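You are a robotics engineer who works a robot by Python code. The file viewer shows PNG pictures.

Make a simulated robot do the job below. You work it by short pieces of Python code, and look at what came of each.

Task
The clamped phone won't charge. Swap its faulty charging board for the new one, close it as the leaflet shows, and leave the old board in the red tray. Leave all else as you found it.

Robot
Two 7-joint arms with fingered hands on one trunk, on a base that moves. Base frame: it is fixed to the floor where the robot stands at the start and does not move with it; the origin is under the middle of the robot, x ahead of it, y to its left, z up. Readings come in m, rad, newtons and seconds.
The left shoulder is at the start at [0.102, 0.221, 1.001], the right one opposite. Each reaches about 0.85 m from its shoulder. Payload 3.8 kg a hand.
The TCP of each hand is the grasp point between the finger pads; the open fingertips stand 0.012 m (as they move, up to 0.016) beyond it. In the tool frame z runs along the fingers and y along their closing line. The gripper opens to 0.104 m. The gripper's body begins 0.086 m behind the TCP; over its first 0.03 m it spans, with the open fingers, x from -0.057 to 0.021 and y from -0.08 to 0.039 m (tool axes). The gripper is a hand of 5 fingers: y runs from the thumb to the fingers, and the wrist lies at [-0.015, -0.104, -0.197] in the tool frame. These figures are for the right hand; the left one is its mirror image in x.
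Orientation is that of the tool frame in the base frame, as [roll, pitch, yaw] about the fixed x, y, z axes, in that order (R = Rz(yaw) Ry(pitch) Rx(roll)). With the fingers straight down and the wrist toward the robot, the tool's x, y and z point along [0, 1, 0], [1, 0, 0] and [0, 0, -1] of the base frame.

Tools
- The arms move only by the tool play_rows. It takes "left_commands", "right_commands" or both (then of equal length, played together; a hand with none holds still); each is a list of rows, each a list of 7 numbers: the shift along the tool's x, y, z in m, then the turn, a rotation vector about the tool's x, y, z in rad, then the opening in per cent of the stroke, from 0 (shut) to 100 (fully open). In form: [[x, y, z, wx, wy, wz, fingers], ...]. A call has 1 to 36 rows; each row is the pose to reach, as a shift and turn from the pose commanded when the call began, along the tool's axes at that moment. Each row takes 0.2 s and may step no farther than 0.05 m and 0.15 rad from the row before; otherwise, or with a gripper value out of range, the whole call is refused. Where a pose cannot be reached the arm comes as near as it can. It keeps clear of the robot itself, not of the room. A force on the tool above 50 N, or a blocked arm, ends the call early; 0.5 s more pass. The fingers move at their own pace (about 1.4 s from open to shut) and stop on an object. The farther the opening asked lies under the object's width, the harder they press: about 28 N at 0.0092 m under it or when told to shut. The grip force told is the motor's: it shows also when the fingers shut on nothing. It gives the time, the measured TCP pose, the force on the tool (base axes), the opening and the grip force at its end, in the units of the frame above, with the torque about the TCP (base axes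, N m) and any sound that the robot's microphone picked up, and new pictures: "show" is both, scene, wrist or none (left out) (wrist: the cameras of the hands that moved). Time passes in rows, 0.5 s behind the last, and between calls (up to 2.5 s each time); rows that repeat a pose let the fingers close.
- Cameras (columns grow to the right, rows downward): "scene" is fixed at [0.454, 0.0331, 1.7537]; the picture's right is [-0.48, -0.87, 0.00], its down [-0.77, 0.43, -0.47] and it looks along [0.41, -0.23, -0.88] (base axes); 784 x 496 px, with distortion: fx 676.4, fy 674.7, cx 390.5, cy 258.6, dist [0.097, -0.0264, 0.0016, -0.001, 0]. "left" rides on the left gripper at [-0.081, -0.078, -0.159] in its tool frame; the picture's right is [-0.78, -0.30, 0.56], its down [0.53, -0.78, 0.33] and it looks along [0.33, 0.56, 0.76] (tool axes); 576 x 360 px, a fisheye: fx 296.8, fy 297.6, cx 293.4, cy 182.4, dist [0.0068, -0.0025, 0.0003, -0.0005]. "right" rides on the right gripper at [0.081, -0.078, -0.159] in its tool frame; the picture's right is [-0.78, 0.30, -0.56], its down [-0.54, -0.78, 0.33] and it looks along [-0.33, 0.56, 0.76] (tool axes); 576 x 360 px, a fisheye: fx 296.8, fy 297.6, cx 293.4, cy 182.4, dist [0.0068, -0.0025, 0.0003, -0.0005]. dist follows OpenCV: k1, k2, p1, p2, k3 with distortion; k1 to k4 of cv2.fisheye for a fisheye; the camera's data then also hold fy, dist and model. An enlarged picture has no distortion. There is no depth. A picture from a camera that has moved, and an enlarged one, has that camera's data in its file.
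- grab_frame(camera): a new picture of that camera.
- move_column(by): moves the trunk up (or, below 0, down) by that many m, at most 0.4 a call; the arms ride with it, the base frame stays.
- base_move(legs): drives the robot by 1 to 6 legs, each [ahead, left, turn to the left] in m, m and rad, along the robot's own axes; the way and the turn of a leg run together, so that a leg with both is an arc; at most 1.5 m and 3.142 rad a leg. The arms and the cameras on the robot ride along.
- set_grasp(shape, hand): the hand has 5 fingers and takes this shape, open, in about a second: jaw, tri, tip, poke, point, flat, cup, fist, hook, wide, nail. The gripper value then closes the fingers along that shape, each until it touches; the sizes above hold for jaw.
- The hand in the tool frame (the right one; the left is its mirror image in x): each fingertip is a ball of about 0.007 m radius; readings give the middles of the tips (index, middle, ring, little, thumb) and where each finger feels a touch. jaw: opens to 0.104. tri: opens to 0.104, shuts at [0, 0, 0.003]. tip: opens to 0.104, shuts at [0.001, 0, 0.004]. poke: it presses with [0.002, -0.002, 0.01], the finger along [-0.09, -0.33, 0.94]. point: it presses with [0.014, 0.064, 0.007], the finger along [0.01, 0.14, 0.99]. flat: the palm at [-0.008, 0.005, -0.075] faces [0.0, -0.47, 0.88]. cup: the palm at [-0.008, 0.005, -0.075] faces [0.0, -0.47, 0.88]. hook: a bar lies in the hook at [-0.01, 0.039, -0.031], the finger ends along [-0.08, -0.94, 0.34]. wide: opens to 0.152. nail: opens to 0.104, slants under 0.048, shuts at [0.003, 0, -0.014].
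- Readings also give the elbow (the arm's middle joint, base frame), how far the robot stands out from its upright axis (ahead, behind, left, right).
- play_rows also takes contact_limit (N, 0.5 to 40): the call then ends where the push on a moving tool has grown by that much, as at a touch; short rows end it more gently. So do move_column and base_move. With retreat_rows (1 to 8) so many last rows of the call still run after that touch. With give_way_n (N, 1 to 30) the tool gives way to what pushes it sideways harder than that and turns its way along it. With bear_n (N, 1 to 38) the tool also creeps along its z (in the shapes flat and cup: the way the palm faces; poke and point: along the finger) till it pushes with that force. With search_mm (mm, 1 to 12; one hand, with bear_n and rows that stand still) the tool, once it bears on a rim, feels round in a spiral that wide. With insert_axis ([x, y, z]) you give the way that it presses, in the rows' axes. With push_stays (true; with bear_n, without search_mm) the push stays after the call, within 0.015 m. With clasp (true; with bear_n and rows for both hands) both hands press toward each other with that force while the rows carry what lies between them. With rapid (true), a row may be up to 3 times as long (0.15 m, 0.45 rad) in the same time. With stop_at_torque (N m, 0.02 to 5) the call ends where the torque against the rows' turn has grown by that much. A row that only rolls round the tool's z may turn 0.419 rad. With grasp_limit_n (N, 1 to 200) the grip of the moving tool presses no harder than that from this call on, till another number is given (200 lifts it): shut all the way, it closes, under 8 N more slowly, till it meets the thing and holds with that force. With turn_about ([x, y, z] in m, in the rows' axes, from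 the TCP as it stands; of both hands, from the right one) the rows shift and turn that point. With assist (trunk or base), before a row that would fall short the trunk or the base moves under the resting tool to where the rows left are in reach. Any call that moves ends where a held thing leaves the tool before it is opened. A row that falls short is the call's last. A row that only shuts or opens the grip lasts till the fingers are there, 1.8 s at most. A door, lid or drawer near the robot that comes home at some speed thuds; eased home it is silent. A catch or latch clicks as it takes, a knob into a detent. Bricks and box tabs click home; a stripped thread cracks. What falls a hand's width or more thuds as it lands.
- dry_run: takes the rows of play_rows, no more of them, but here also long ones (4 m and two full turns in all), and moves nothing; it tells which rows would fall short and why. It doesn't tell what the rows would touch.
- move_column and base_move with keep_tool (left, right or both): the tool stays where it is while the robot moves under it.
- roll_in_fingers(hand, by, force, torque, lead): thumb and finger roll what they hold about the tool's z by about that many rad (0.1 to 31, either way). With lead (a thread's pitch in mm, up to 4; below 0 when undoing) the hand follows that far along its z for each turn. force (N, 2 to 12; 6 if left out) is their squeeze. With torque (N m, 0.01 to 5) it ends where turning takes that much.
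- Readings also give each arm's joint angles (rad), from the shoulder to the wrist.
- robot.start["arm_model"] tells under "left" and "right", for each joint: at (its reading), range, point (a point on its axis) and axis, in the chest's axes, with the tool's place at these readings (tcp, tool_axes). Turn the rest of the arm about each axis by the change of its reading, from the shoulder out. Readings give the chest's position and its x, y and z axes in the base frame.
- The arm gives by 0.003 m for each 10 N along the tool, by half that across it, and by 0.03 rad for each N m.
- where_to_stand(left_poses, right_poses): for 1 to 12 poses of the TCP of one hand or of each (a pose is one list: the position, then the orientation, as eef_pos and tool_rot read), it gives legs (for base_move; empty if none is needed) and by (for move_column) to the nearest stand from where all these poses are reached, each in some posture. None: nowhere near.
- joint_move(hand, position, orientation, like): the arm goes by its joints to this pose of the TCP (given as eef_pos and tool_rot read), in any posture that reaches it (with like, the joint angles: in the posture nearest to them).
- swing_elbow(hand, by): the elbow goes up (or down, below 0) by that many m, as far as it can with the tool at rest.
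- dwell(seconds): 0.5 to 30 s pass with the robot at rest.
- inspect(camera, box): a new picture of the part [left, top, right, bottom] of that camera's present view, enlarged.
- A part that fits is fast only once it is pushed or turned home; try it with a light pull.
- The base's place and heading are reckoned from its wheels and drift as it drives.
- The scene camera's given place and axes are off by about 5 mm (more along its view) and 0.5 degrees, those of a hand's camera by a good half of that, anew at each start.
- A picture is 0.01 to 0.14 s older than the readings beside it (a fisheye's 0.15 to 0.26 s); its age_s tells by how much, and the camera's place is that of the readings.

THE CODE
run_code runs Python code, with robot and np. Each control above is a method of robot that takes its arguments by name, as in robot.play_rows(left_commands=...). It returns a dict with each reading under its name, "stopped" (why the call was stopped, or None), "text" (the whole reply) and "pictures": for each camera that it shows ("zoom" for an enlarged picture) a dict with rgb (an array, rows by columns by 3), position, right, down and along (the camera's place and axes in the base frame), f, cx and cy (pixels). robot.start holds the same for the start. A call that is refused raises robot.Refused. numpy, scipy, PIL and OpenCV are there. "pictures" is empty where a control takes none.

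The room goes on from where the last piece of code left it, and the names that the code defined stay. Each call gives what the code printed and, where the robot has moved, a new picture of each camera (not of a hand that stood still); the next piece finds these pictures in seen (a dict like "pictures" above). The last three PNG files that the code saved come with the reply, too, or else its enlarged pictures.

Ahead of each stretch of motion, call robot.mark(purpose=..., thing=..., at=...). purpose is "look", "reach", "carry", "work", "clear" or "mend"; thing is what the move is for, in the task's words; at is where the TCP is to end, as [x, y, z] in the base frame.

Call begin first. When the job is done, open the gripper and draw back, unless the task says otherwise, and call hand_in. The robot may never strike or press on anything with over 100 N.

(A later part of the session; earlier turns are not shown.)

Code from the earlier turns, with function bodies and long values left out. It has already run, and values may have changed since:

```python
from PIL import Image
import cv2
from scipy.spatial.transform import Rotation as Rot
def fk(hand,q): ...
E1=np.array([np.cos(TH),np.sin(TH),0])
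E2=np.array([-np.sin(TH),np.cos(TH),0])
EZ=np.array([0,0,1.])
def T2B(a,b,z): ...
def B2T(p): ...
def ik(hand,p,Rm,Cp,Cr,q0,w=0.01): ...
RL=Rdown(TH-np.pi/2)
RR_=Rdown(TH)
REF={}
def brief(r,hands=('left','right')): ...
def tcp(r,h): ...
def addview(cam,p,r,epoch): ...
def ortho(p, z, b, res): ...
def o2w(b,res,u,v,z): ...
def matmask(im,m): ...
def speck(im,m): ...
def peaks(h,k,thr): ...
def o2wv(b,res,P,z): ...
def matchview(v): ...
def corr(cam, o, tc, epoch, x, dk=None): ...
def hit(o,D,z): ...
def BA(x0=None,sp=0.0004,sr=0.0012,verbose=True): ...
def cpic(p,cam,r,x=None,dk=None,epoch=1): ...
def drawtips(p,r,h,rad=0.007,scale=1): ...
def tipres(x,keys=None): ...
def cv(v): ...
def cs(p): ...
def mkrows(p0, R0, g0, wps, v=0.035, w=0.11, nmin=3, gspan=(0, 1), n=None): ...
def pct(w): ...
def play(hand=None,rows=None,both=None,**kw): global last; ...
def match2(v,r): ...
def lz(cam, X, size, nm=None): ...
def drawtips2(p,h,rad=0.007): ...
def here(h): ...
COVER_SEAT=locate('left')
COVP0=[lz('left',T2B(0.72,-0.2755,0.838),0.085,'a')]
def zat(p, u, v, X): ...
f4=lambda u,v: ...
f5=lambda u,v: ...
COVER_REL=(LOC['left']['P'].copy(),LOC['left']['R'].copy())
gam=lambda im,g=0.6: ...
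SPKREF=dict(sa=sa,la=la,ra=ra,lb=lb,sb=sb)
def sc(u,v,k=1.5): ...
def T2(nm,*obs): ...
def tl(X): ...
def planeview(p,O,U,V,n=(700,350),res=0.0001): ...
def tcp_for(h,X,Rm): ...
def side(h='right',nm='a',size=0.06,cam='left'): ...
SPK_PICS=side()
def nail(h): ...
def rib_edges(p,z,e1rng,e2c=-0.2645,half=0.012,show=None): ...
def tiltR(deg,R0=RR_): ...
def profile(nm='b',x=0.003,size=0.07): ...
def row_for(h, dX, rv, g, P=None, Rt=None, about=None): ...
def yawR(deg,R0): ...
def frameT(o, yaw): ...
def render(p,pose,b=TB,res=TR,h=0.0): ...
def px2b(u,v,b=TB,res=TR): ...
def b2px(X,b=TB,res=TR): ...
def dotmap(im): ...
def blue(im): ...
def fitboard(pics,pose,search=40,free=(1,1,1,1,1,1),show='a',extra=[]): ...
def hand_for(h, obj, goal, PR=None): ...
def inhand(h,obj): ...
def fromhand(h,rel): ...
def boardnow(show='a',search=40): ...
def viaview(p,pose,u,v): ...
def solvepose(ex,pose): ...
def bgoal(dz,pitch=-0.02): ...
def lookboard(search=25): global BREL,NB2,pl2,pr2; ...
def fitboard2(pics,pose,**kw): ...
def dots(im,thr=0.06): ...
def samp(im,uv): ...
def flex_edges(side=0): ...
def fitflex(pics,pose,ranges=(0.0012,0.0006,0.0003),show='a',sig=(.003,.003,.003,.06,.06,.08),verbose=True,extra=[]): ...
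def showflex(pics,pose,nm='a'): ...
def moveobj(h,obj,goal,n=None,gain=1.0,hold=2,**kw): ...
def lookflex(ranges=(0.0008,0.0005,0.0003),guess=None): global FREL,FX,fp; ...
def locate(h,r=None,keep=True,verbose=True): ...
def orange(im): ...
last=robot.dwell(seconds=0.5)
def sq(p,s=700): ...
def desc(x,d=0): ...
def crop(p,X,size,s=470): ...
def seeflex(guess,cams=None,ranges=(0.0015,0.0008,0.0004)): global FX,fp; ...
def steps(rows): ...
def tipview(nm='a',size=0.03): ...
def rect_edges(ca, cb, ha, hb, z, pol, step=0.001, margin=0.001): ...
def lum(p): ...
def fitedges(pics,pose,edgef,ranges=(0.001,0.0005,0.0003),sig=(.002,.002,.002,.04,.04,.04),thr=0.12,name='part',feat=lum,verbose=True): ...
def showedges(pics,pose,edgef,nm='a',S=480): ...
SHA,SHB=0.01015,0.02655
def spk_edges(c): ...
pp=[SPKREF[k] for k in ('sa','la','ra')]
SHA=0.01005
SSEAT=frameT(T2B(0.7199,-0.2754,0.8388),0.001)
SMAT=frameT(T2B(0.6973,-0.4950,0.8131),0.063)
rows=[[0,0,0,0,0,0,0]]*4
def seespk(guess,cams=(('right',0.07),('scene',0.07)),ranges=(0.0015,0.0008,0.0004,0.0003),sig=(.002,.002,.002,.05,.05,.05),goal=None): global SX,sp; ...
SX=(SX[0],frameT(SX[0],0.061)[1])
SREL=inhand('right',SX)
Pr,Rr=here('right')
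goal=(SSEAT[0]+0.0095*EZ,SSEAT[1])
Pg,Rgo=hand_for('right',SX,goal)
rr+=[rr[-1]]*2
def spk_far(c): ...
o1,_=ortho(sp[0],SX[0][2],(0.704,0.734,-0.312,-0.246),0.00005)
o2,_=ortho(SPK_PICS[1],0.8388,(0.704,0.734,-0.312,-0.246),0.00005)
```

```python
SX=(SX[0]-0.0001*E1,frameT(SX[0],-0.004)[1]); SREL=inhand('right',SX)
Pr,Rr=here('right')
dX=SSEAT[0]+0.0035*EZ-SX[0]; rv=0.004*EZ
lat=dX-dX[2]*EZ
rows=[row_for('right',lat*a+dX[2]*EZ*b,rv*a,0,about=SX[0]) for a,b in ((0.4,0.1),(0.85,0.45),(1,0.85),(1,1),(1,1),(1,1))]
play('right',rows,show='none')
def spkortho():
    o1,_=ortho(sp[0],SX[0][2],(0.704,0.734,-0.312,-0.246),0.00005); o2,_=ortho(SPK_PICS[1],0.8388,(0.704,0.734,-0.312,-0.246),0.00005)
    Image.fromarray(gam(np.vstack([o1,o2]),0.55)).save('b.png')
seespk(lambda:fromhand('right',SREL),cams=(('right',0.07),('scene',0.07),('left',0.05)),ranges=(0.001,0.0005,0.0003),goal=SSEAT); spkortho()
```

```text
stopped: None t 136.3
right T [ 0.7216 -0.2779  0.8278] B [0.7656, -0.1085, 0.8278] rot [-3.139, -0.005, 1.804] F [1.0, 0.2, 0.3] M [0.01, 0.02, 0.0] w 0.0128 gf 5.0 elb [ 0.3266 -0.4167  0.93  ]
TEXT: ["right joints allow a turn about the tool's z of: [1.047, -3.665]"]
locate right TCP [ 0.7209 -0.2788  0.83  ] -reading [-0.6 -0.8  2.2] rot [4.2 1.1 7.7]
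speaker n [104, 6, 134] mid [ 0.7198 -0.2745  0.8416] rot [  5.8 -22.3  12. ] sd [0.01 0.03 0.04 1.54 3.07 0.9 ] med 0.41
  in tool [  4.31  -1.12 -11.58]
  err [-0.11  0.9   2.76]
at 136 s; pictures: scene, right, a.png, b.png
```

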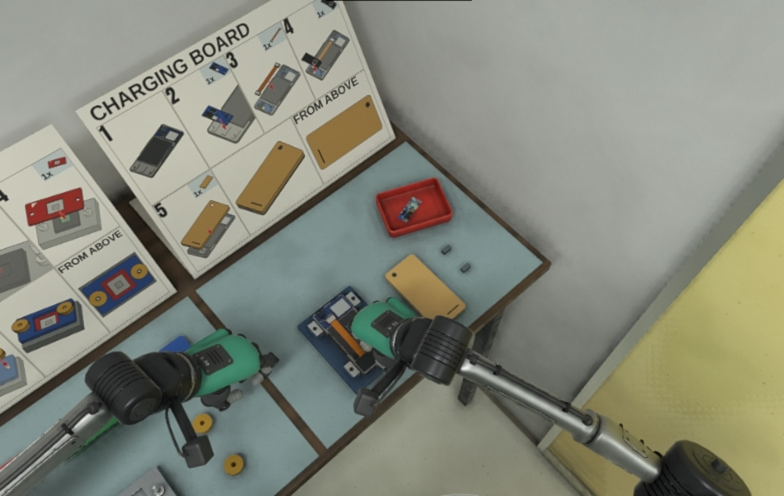

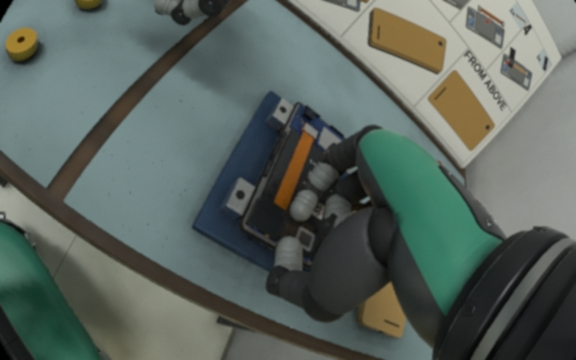

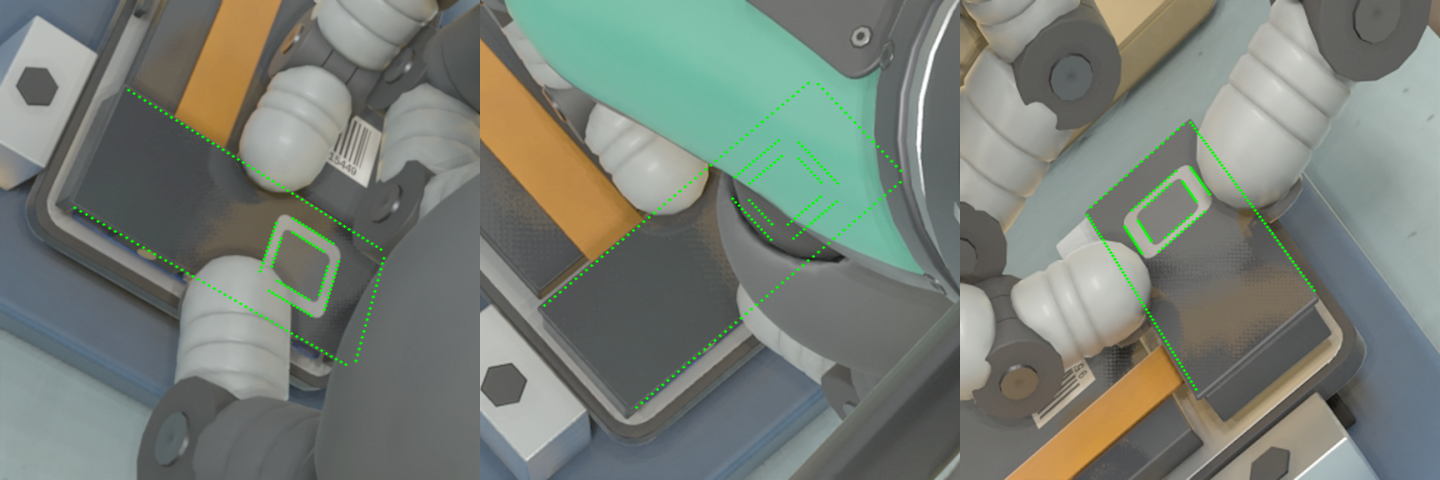

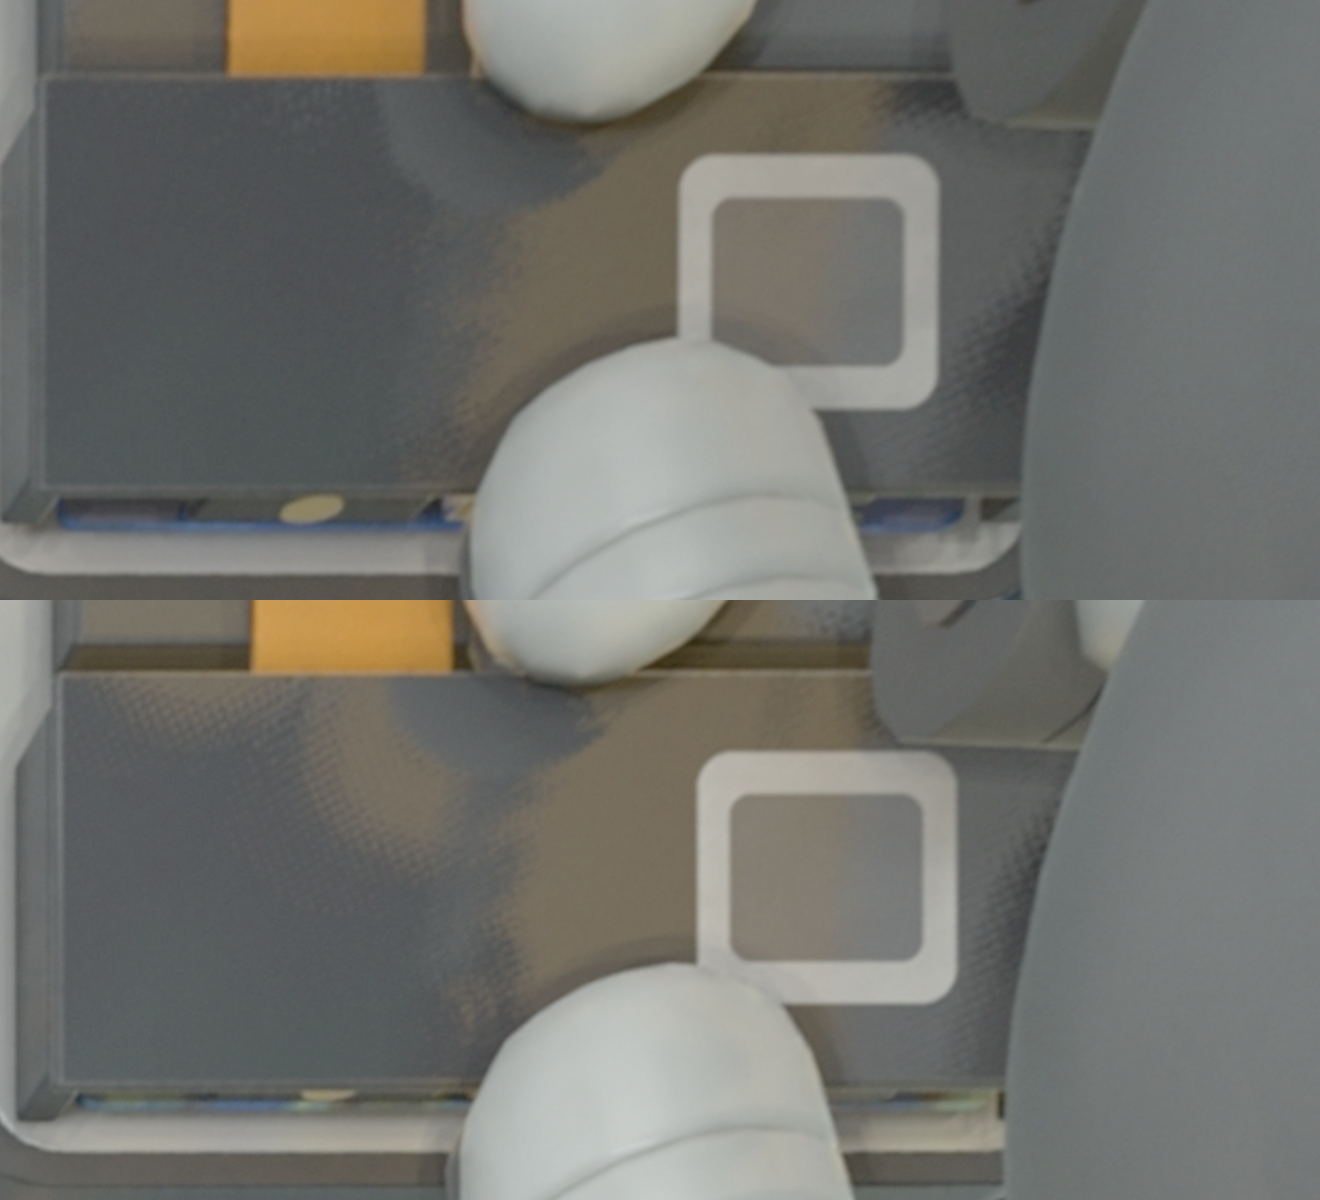

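```python
SX=(SX[0],frameT(SX[0],0.002)[1]); SREL=inhand('right',SX)
dX=-0.0005*E2-0.0018*EZ
lat=dX-dX[2]*EZ
rows=[row_for('right',lat*a+dX[2]*EZ*b,np.zeros(3),0,about=SX[0]) for a,b in ((0.8,0.2),(1,0.65),(1,1),(1,1),(1,1))]
play('right',rows,show='none',contact_limit=3)
seespk(lambda:fromhand('right',SREL),cams=(('right',0.07),('scene',0.07),('left',0.05)),ranges=(0.001,0.0005,0.0003),goal=SSEAT); spkortho()
print(last['right_mean force'])
```

```text
stopped: None t 137.5
right T [ 0.7218 -0.2783  0.8265] B [0.7659, -0.1088, 0.8265] rot [-3.139, -0.005, 1.804] F [-0.5, -0.7, 0.4] M [0.03, 0.05, -0.01] w 0.0128 gf 5.2 elb [ 0.3264 -0.4139  0.9308]
TEXT: ["right joints allow a turn about the tool's z of: [1.047, -3.665]"]
locate right TCP [ 0.7211 -0.279   0.8284] -reading [-0.7 -0.7  1.9] rot [4.1 1.5 7.9]
speaker n [94, 23, 116] mid [ 0.7202 -0.2748  0.84  ] rot [ 0.5 -7.2 -4.8] sd [0.01 0.03 0.03 1.4  2.99 0.84] med 0.28
  in tool [  4.32  -0.9  -11.53]
  err [0.32 0.64 1.19]
[-0.13, -0.63, 0.6]
at 138 s; pictures: scene, a.png, b.png
```

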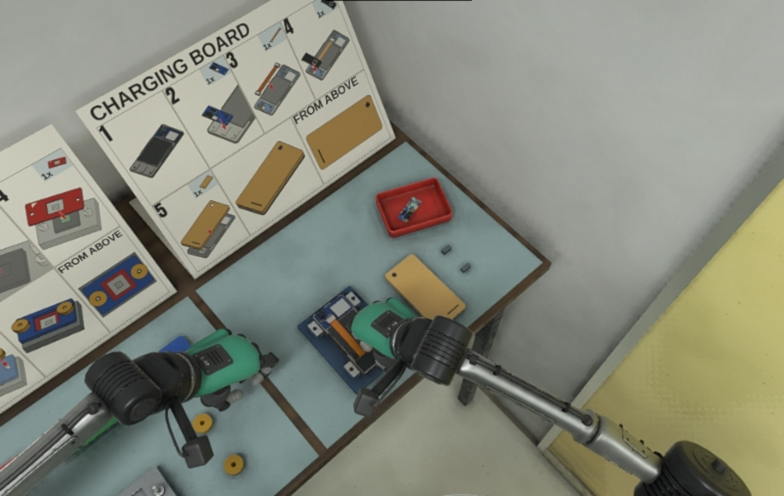

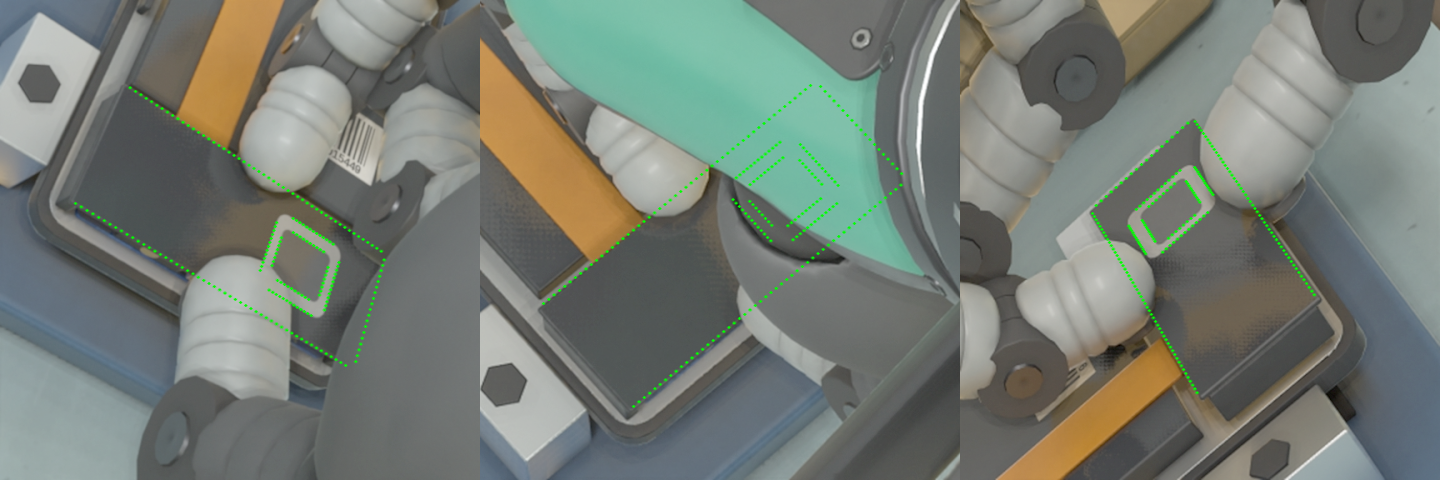

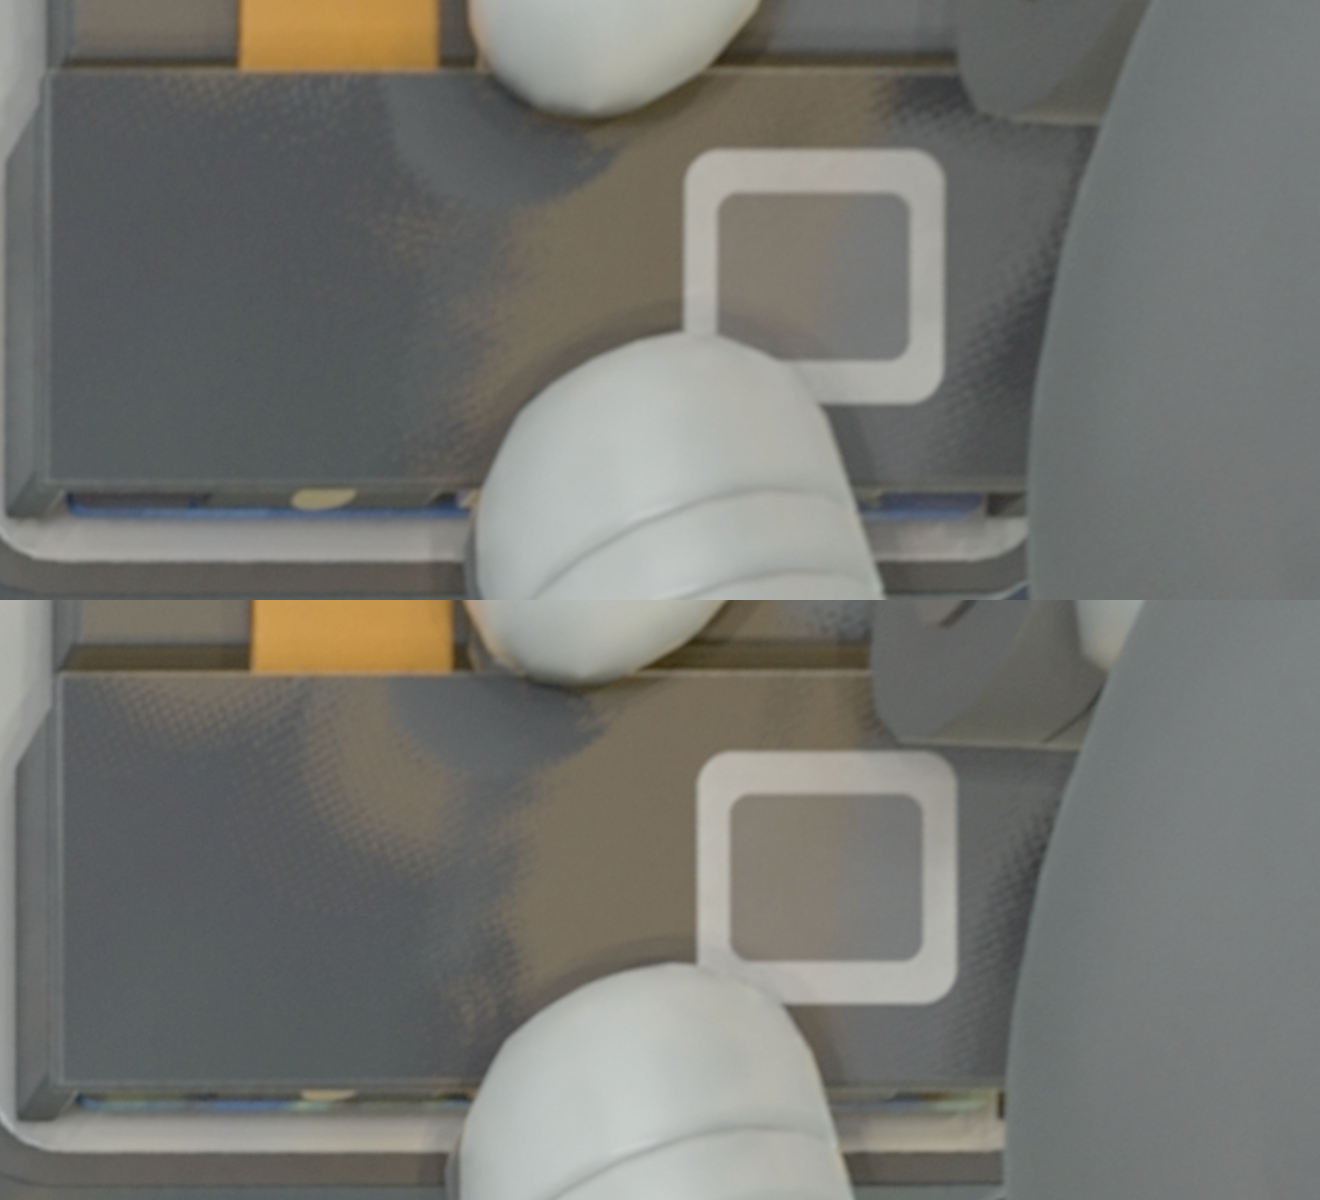

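```python
Pr,Rr=here('right')
robot.mark(purpose="work",thing="speaker",at=[float(x) for x in Pr-0.0012*EZ])
rows=[row_for('right',-0.0004*E2-0.0002*E1,np.zeros(3),0,about=SX[0])]*6
play('right',rows,show='none',bear_n=10)
print(last['right_touch'],last['right_mean force'])
seespk(SSEAT,cams=(('right',0.07),('scene',0.07),('left',0.05)),ranges=(0.001,0.0005,0.0003),goal=SSEAT); spkortho()
```

```text
stopped: None t 138.9
right T [ 0.7201 -0.2798  0.8245] B [0.7646, -0.1106, 0.8245] rot [3.139, 0.003, 1.812] F [-1.2, -4.2, 8.4] M [0.09, -0.02, -0.03] w 0.0137 gf 4.4 elb [ 0.3245 -0.4154  0.9323]
TEXT: ["right joints allow a turn about the tool's z of: [1.396, -3.665]", 'heard: snap']
[[0.0018, 0.0099, -0.0089], None, None, None, [0.0033, -0.0111, -0.0094]] [-1.72, -3.29, 9.45]
locate right TCP [ 0.7209 -0.2798  0.8266] -reading [0.8 0.  2.1] rot [-2.8 -2.7 14.7]
speaker n [103, 22, 111] mid [ 0.7199 -0.2754  0.8388] rot [  0.  -20.4  13.3] sd [0.02 0.03 0.04 1.98 4.4  1.13] med 0.44
  in tool [  4.34  -0.93 -12.21]
  err [-0.01  0.01  0.05]
at 139 s; pictures: scene, a.png, b.png
```

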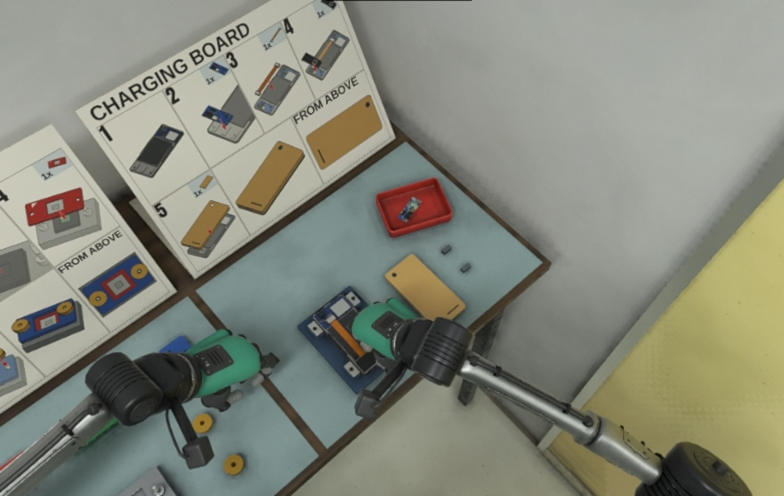

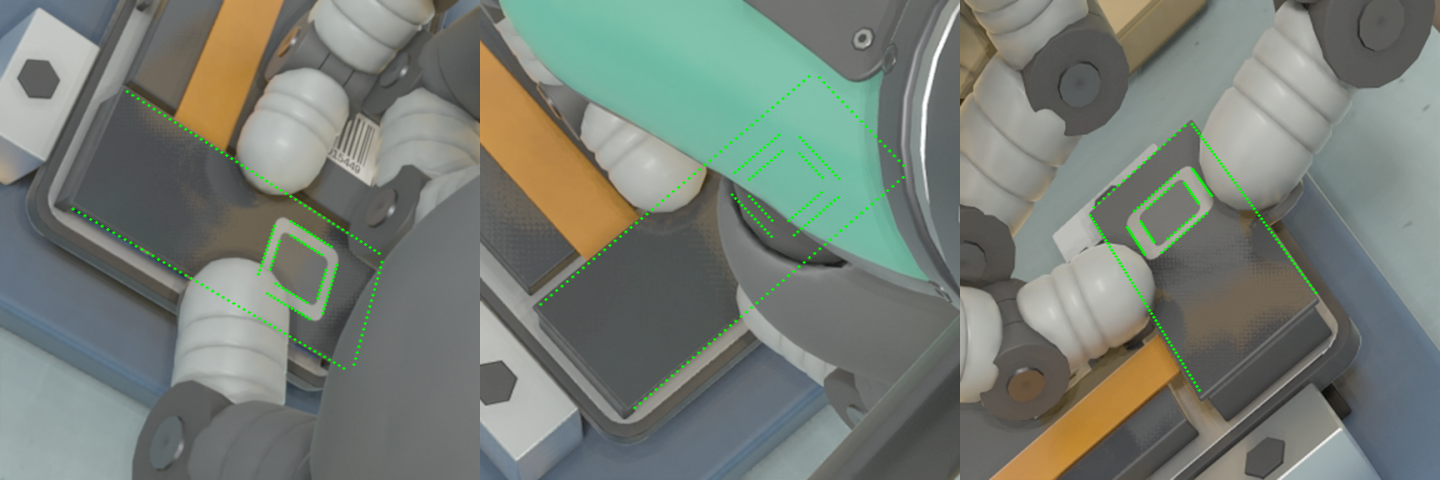

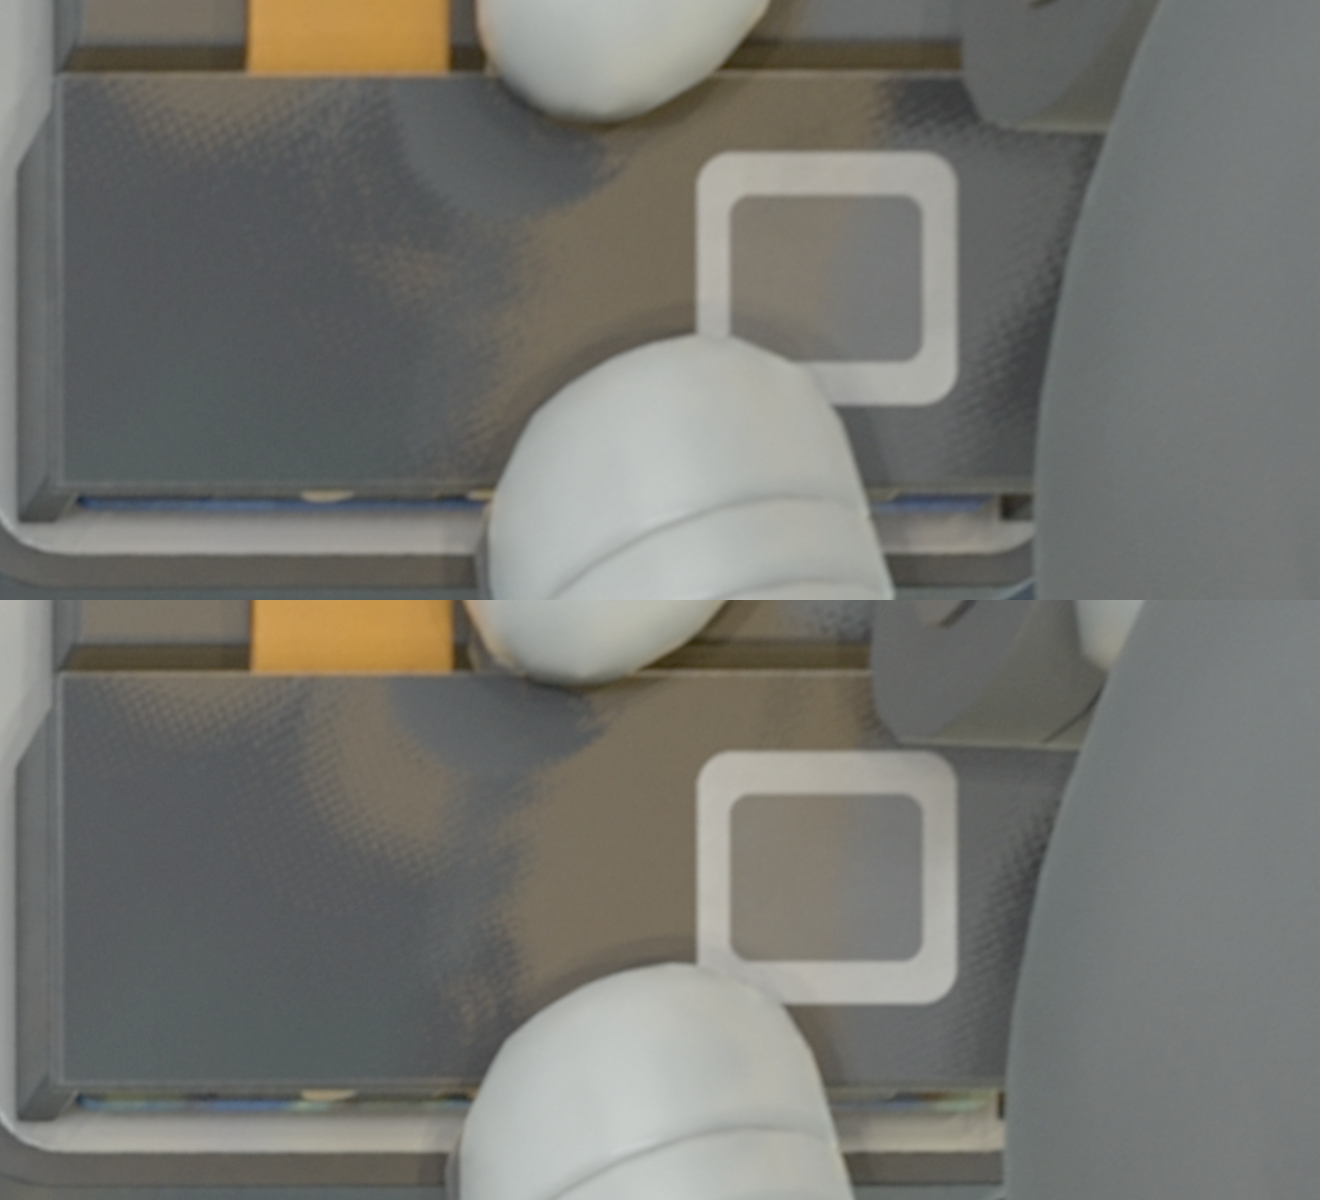

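```python
print(robot.dry_run(right_commands=[[0,0,0,0,0,0,0]])['text'])
P_,R_=tcp(last,'right'); print(np.round(P_+np.array(last['right_fingertips'])@R_.T,4))
print(desc(REF)); print(desc(COVP0)); print(COVER_SEAT, COVER_REL)
cs_=lz('scene',T2B(0.754,-0.4085,0.8153),0.15)
o1,_=ortho(cs_,0.8153,(0.685,0.825,-0.45,-0.367),0.00014)
o2,_=ortho(REF['phone'],0.8403,(0.700,0.840,-0.317,-0.234),0.00014)
Image.fromarray(gam(np.hstack([o1,o2]),0.8)).save('a.png')
```

```text
every row is in reach
right fingertips at the last pose, as now bent (base frame): [[0.778, -0.103, 0.835], [0.765, -0.117, 0.877], [0.766, -0.134, 0.884], [0.769, -0.146, 0.89], [0.751, -0.109, 0.837]]
[[ 0.7759 -0.1053  0.8392]
 [ 0.7643 -0.1196  0.8795]
 [ 0.7647 -0.1357  0.8877]
 [ 0.7675 -0.1482  0.894 ]
 [ 0.7491 -0.1115  0.8405]]
{'phone': ('pic', (501, 784, 3), array([ 0.4498, -0.0699,  1.7537])), 'board': ('pic', (501, 784, 3), array([ 0.4498, -0.0699,  1.7537])), 'rests': ('pic', (501, 784, 3), array([ 0.4498, -0.0699,  1.7537])), 'tray': ('pic', (501, 784, 3), array([ 0.4498, -0.0699,  1.7537])), 'port_r': ('pic', (576, 576, 3), array([ 0.3947, -0.2948,  1.1063])), 'port_l': ('pic', (576, 576, 3), array([ 0.475 , -0.0066,  1.1626]))}
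[('pic', (576, 576, 3), array([ 0.6864, -0.1979,  0.9928]))]
(array([ 0.8108, -0.0955,  0.8372]), array([[ 0.976 ,  0.2176, -0.0009],
       [ 0.2176, -0.976 ,  0.0117],
       [ 0.0017, -0.0116, -0.9999]])) (array([ 0.8261, -0.2285,  0.8152]), array([[ 0.9745,  0.2242,  0.0005],
       [ 0.2242, -0.9745, -0.0004],
       [ 0.0004,  0.0005, -1.    ]]))
at 139 s; pictures: scene, a.png
```

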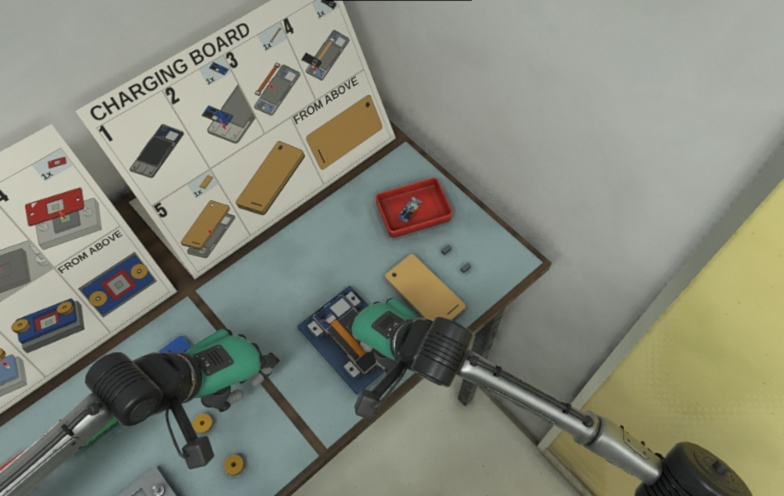

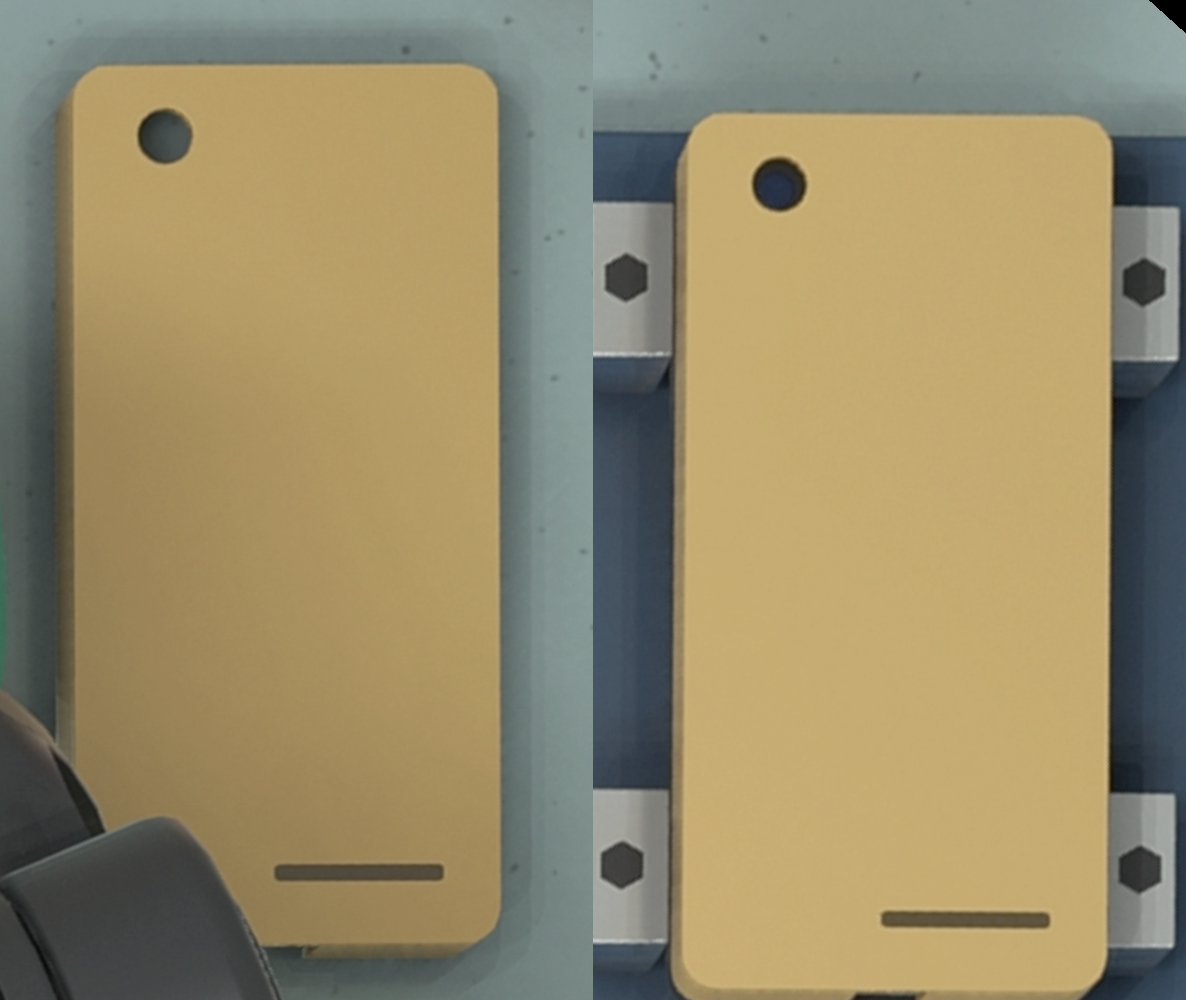

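```python
CHA,CHB,CH=0.0615,0.0298,0.0076
def cov_edges(c):
    E=[]
    for X,n_,t_,_ in rect_edges(0,0,CHA,CHB,0,0,step=0.002,margin=0.007):
        if (c-X)@n_<0: E.append((X,n_,t_,-1))
        elif not (n_[0]<-0.5 and abs(X[1])<0.008): E.append((X-np.array([0,0,CH]),n_,t_,-1))
    for th in np.arange(0,2*np.pi,0.3):
        n_=np.array([np.cos(th),np.sin(th),0]); X=np.array([0.0515,0.0169,0])+0.00385*n_
        if (c-X)@n_>0.3*np.linalg.norm((c-X)[:2]): E.append((X,n_,np.array([-n_[1],n_[0],0]),1))
    E+=rect_edges(-0.0515,-0.01015,0.00117,0.01185,0,1,step=0.001,margin=0.001)
    return E
def warm(p):
    f=p['rgb'].astype(np.float32); return cv2.GaussianBlur((f[...,0]-f[...,2])/60.0,(0,0),0.7)
CREST=fitedges([cs_],frameT(T2B(0.7544,-0.4071,0.8153),0.002),cov_edges,feat=warm,sig=(.002,.002,.0001,.001,.001,.02),name='rest')
ph=cs(REF['phone'])
CSEAT=fitedges([ph,COVP0[0]],frameT(T2B(0.7692,-0.2755,0.8403),0.0),cov_edges,feat=warm,sig=(.002,.002,.001,.003,.003,.02),name='seat')
showedges([cs_],CREST,cov_edges,'a',700); showedges([ph,COVP0[0]],CSEAT,cov_edges,'b',700)
print('old grip: cover in tool',COVER_SEAT[1].T@(CSEAT[0]-COVER_SEAT[0]),' at release',COVER_REL[1].T@(CREST[0]-COVER_REL[0]))
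```

```text
rest n [160] mid [ 0.7543 -0.4072  0.8153] rot [ 0.9 -3.9  4.2] sd [0.03 0.04 0.11 1.58 0.81 0.49] med 0.22
seat n [187, 104] mid [ 0.7691 -0.2754  0.8403] rot [-3.1 -3.6  0.6] sd [0.02 0.03 0.08 1.97 0.65 0.39] med 0.49
old grip: cover in tool [ 0.0006 -0.0001 -0.0031]  at release [ 0.0008 -0.0014 -0.0001]
at 139 s; pictures: a.png, b.png
```

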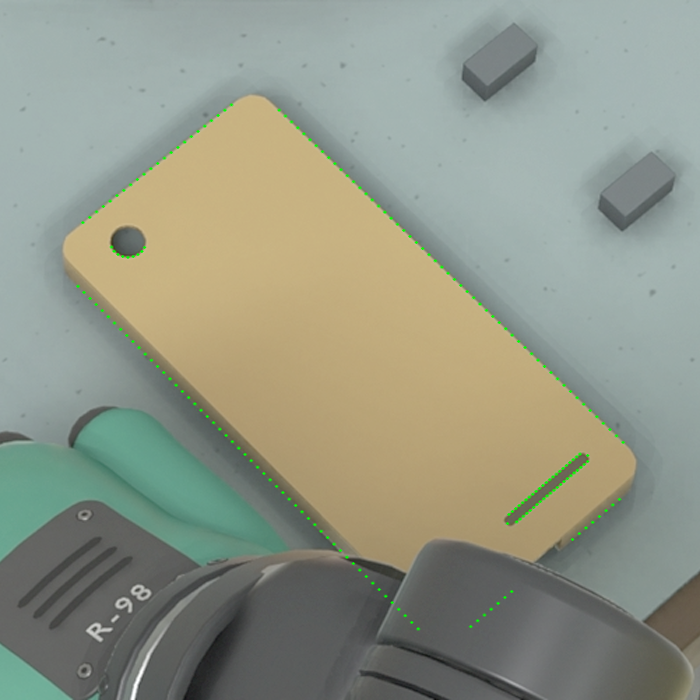

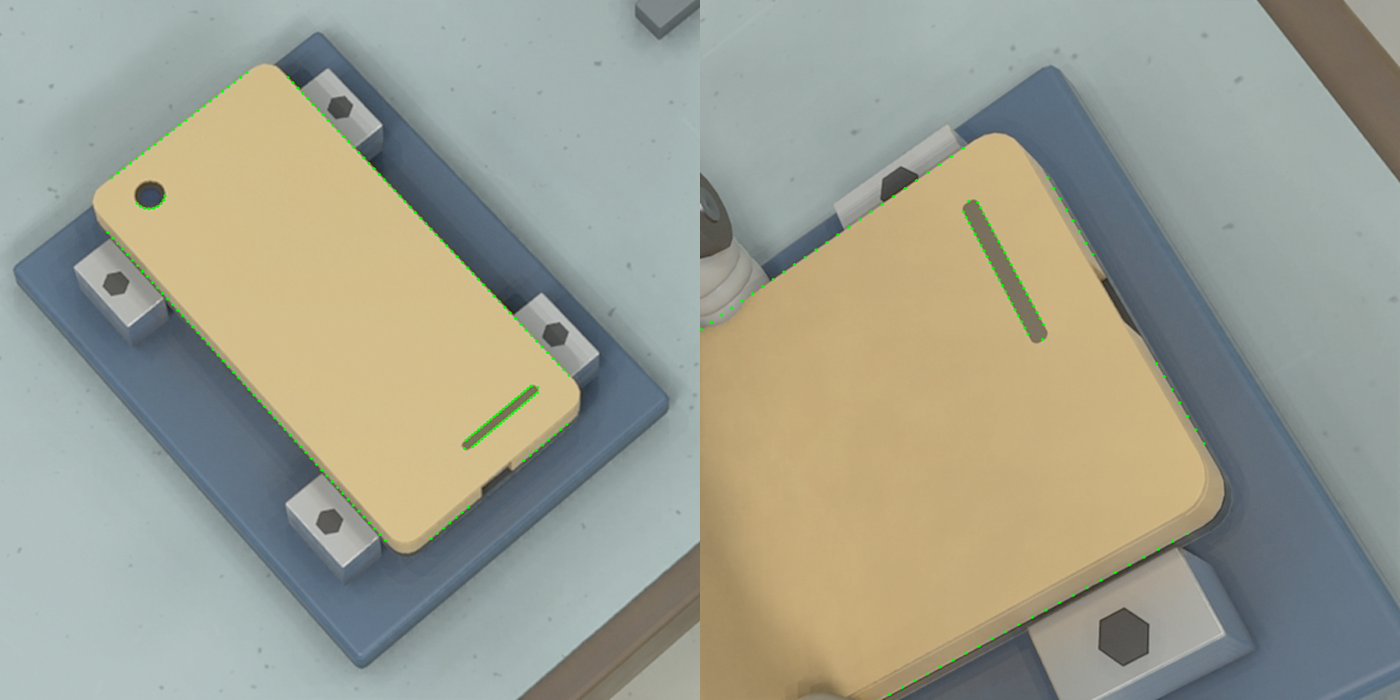

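```python
CSEAT=frameT(CSEAT[0],0.0005); CREST=frameT(CREST[0],0.004)
RC=Rot.from_rotvec(0.004*EZ).as_matrix()@RL
CG=CREST[0]-RC@np.array([0.0006,0.0,-0.0005]); print(B2T(CG))
Pr,Rr=locate('right'); Pl,Rl=locate('left')
RP=T2B(0.68,-0.50,0.96)
g1=pct(0.028)
off=np.array([-0.0015,-0.002,0.003])       # takes the push off before the fingers open
r0=[*map(float,Rr.T@off),0,0,0,g1]
body=mkrows(Pr+off*0,Rr,g1,[(Pr+0.06*EZ,Rr,0),(T2B(0.69,-0.44,0.95),RR_,0),(RP,RR_,pct(0.05))],v=0.028,gspan=(0.3,1))
rr=[r0]*3+[[a+b for a,b in zip(r[:3],r0[:3])]+r[3:] for r in body]
bl=mkrows(Pl,Rl,100,[(T2B(0.785,-0.17,0.90),RL,0),(CG+0.07*EZ+0.015*E2,RC,0),(CG+0.015*EZ,RC,pct(0.074))],v=0.028,gspan=(0.2,0.8))
rl=[[0,0,0,0,0,0,100]]*6+bl+[bl[-1]]*2
rr+=[rr[-1]]*(len(rl)-len(rr))
for a,b in zip(rl,rr): print(np.round(B2T(Pl+Rl@np.array(a[:3])),3),np.round(B2T(Pr+Rr@np.array(b[:3])),3))
print(robot.dry_run(left_commands=rl,right_commands=rr)['text'])
q=np.array(last['right_joint angles']); Cp=np.array(last['chest position']); Cr=np.array(last['chest axes']).T
for r in rr[::2]:
    q,e,pts,m=ik('right',Pr+Rr@np.array(r[:3]),Rr@Rot.from_rotvec(r[3:6]).as_matrix(),Cp,Cr,q)
print('elbow',B2T(pts[3]),'wrist',B2T(pts[5]),e,m)
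```

```text
[ 0.7537 -0.4072  0.8148]
locate right TCP [ 0.7209 -0.2798  0.8266] -reading [0.8 0.  2.1] rot [-2.8 -2.8 14.7]
locate left TCP [ 0.7938 -0.1118  0.8504] -reading [-1.1 -1.3  1.5] rot [-1.2 -4.1  0.1]
[ 0.794 -0.112  0.85 ] [ 0.719 -0.281  0.83 ]
[ 0.794 -0.112  0.85 ] [ 0.719 -0.281  0.83 ]
[ 0.794 -0.112  0.85 ] [ 0.719 -0.281  0.83 ]
[ 0.794 -0.112  0.85 ] [ 0.719 -0.282  0.835]
[ 0.794 -0.112  0.85 ] [ 0.719 -0.284  0.85 ]
[ 0.794 -0.112  0.85 ] [ 0.717 -0.292  0.87 ]
[ 0.793 -0.115  0.853] [ 0.714 -0.308  0.889]
[ 0.792 -0.125  0.861] [ 0.71  -0.327  0.904]
[ 0.789 -0.142  0.87 ] [ 0.706 -0.348  0.915]
[ 0.786 -0.162  0.879] [ 0.702 -0.37   0.925]
[ 0.783 -0.185  0.886] [ 0.698 -0.392  0.933]
[ 0.78  -0.208  0.89 ] [ 0.693 -0.415  0.941]
[ 0.776 -0.231  0.893] [ 0.689 -0.438  0.948]
[ 0.773 -0.255  0.893] [ 0.685 -0.461  0.954]
[ 0.77  -0.279  0.893] [ 0.681 -0.482  0.959]
[ 0.766 -0.302  0.89 ] [ 0.679 -0.497  0.962]
[ 0.763 -0.325  0.887] [ 0.678 -0.502  0.963]
[ 0.76  -0.348  0.881] [ 0.678 -0.502  0.963]
[ 0.757 -0.37   0.872] [ 0.678 -0.502  0.963]
[ 0.755 -0.389  0.859] [ 0.678 -0.502  0.963]
[ 0.754 -0.401  0.845] [ 0.678 -0.502  0.963]
[ 0.754 -0.406  0.834] [ 0.678 -0.502  0.963]
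[ 0.754 -0.407  0.83 ] [ 0.678 -0.502  0.963]
[ 0.754 -0.407  0.83 ] [ 0.678 -0.502  0.963]
[ 0.754 -0.407  0.83 ] [ 0.678 -0.502  0.963]
every row is in reach
left fingertips at the last pose, as now bent (base frame): [[0.828, -0.24, 0.843], [0.835, -0.219, 0.876], [0.85, -0.212, 0.883], [0.861, -0.209, 0.89], [0.822, -0.211, 0.844]]
right fingertips at the last pose, as now bent (base frame): [[0.786, -0.329, 0.971], [0.773, -0.343, 1.013], [0.773, -0.36, 1.02], [0.776, -0.372, 1.026], [0.758, -0.335, 0.973]]
elbow [ 0.283  -0.4763  1.0107] wrist [ 0.5737 -0.5167  1.1601] 6.103553654040279e-10 0.5736294949476117
at 139 s; pictures: scene, 1495_zoom.png, 1498_zoom.png, 1499_zoom.png
```

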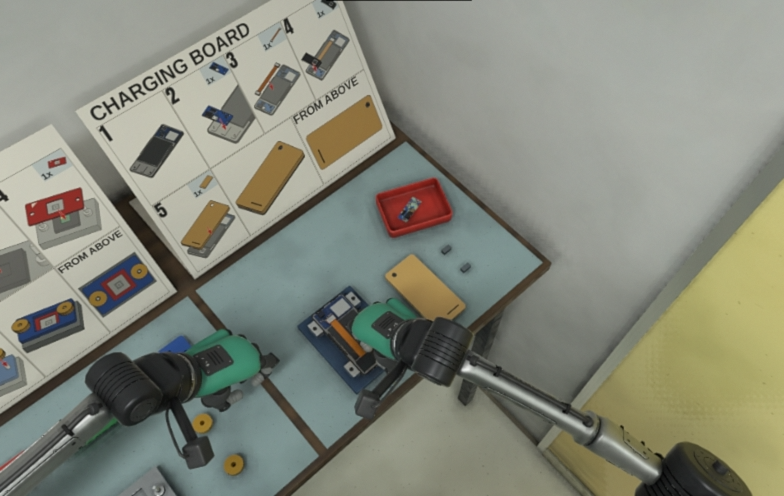

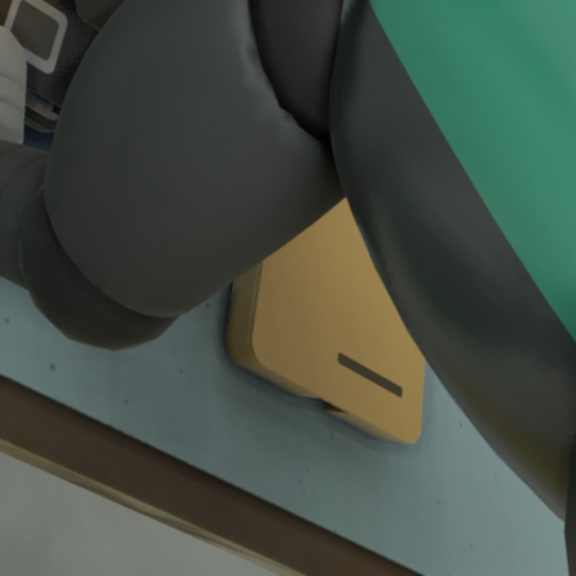

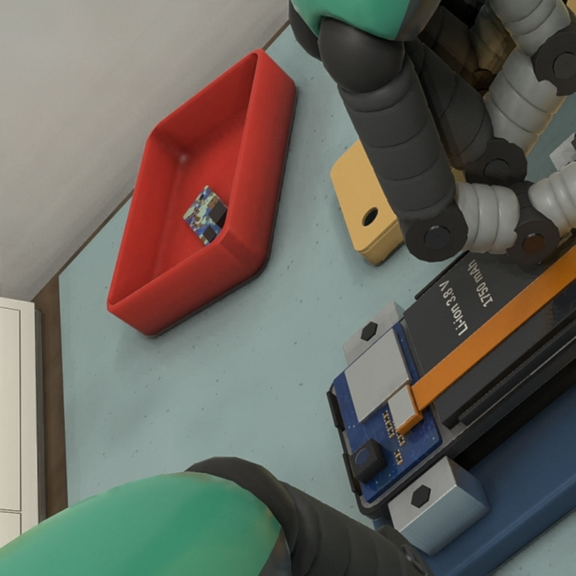

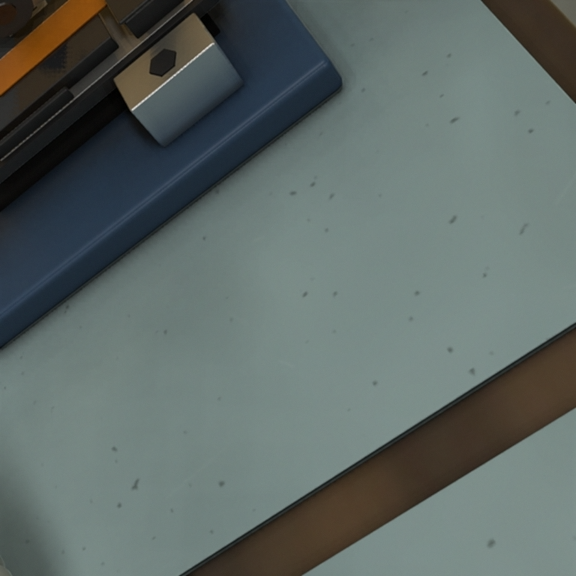

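```python
robot.mark(purpose="clear",thing="speaker",at=[float(x) for x in RP])
body=mkrows(Pr,Rr,g1,[(Pr+0.06*EZ,Rr,0),(T2B(0.69,-0.44,0.95),RR_,0),(RP,RR_,pct(0.05))],v=0.03,gspan=(0.3,1))
rr=[r0]*3+[[a+b for a,b in zip(r[:3],r0[:3])]+r[3:] for r in body]; rr+=[rr[-1]]
play('right',rr,show='none')
seespk(SSEAT,cams=(('right',0.07),('scene',0.07),('left',0.05)),ranges=(0.001,0.0005,0.0003),goal=SSEAT)
s1=lz('scene',T2B(0.769,-0.2755,0.837),0.14)
o1,_=ortho(s1,0.8375,(0.700,0.840,-0.317,-0.234),0.00014)
o2=None
for k in ('sa','sb'):
    im,m=ortho(SPKREF[k],0.8375,(0.700,0.840,-0.317,-0.234),0.00014)
    o2=im if o2 is None else np.where(m[...,None],im,o2)
Image.fromarray(gam(np.hstack([o1,o2]),0.7)).save('b.png')
```

```text
stopped: None t 143.0
right T [ 0.6787 -0.5003  0.9561] B [0.7738, -0.3348, 0.9561] rot [-3.14, 0.001, 1.795] F [-0.2, 0.0, -0.6] M [-0.01, 0.01, -0.03] w 0.0496 gf 0.1 elb [ 0.2781 -0.4763  1.0116]
TEXT: ["right joints allow a turn about the tool's z of: [2.967, -2.793]"]
locate right TCP [ 0.6785 -0.4987  0.957 ] -reading [-0.1  1.5  0.9] rot [-1.5  0.4 -1.5]
speaker n [121, 154, 138] mid [ 0.7201 -0.2754  0.8387] rot [ -9.2 -22.5  -5.6] sd [0.01 0.01 0.02 1.39 5.03 0.86] med 0.62
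  in tool [223.62  41.28 117.97]
  err [ 0.19  0.04 -0.08]
at 143 s; pictures: scene, right, a.png, b.png
```

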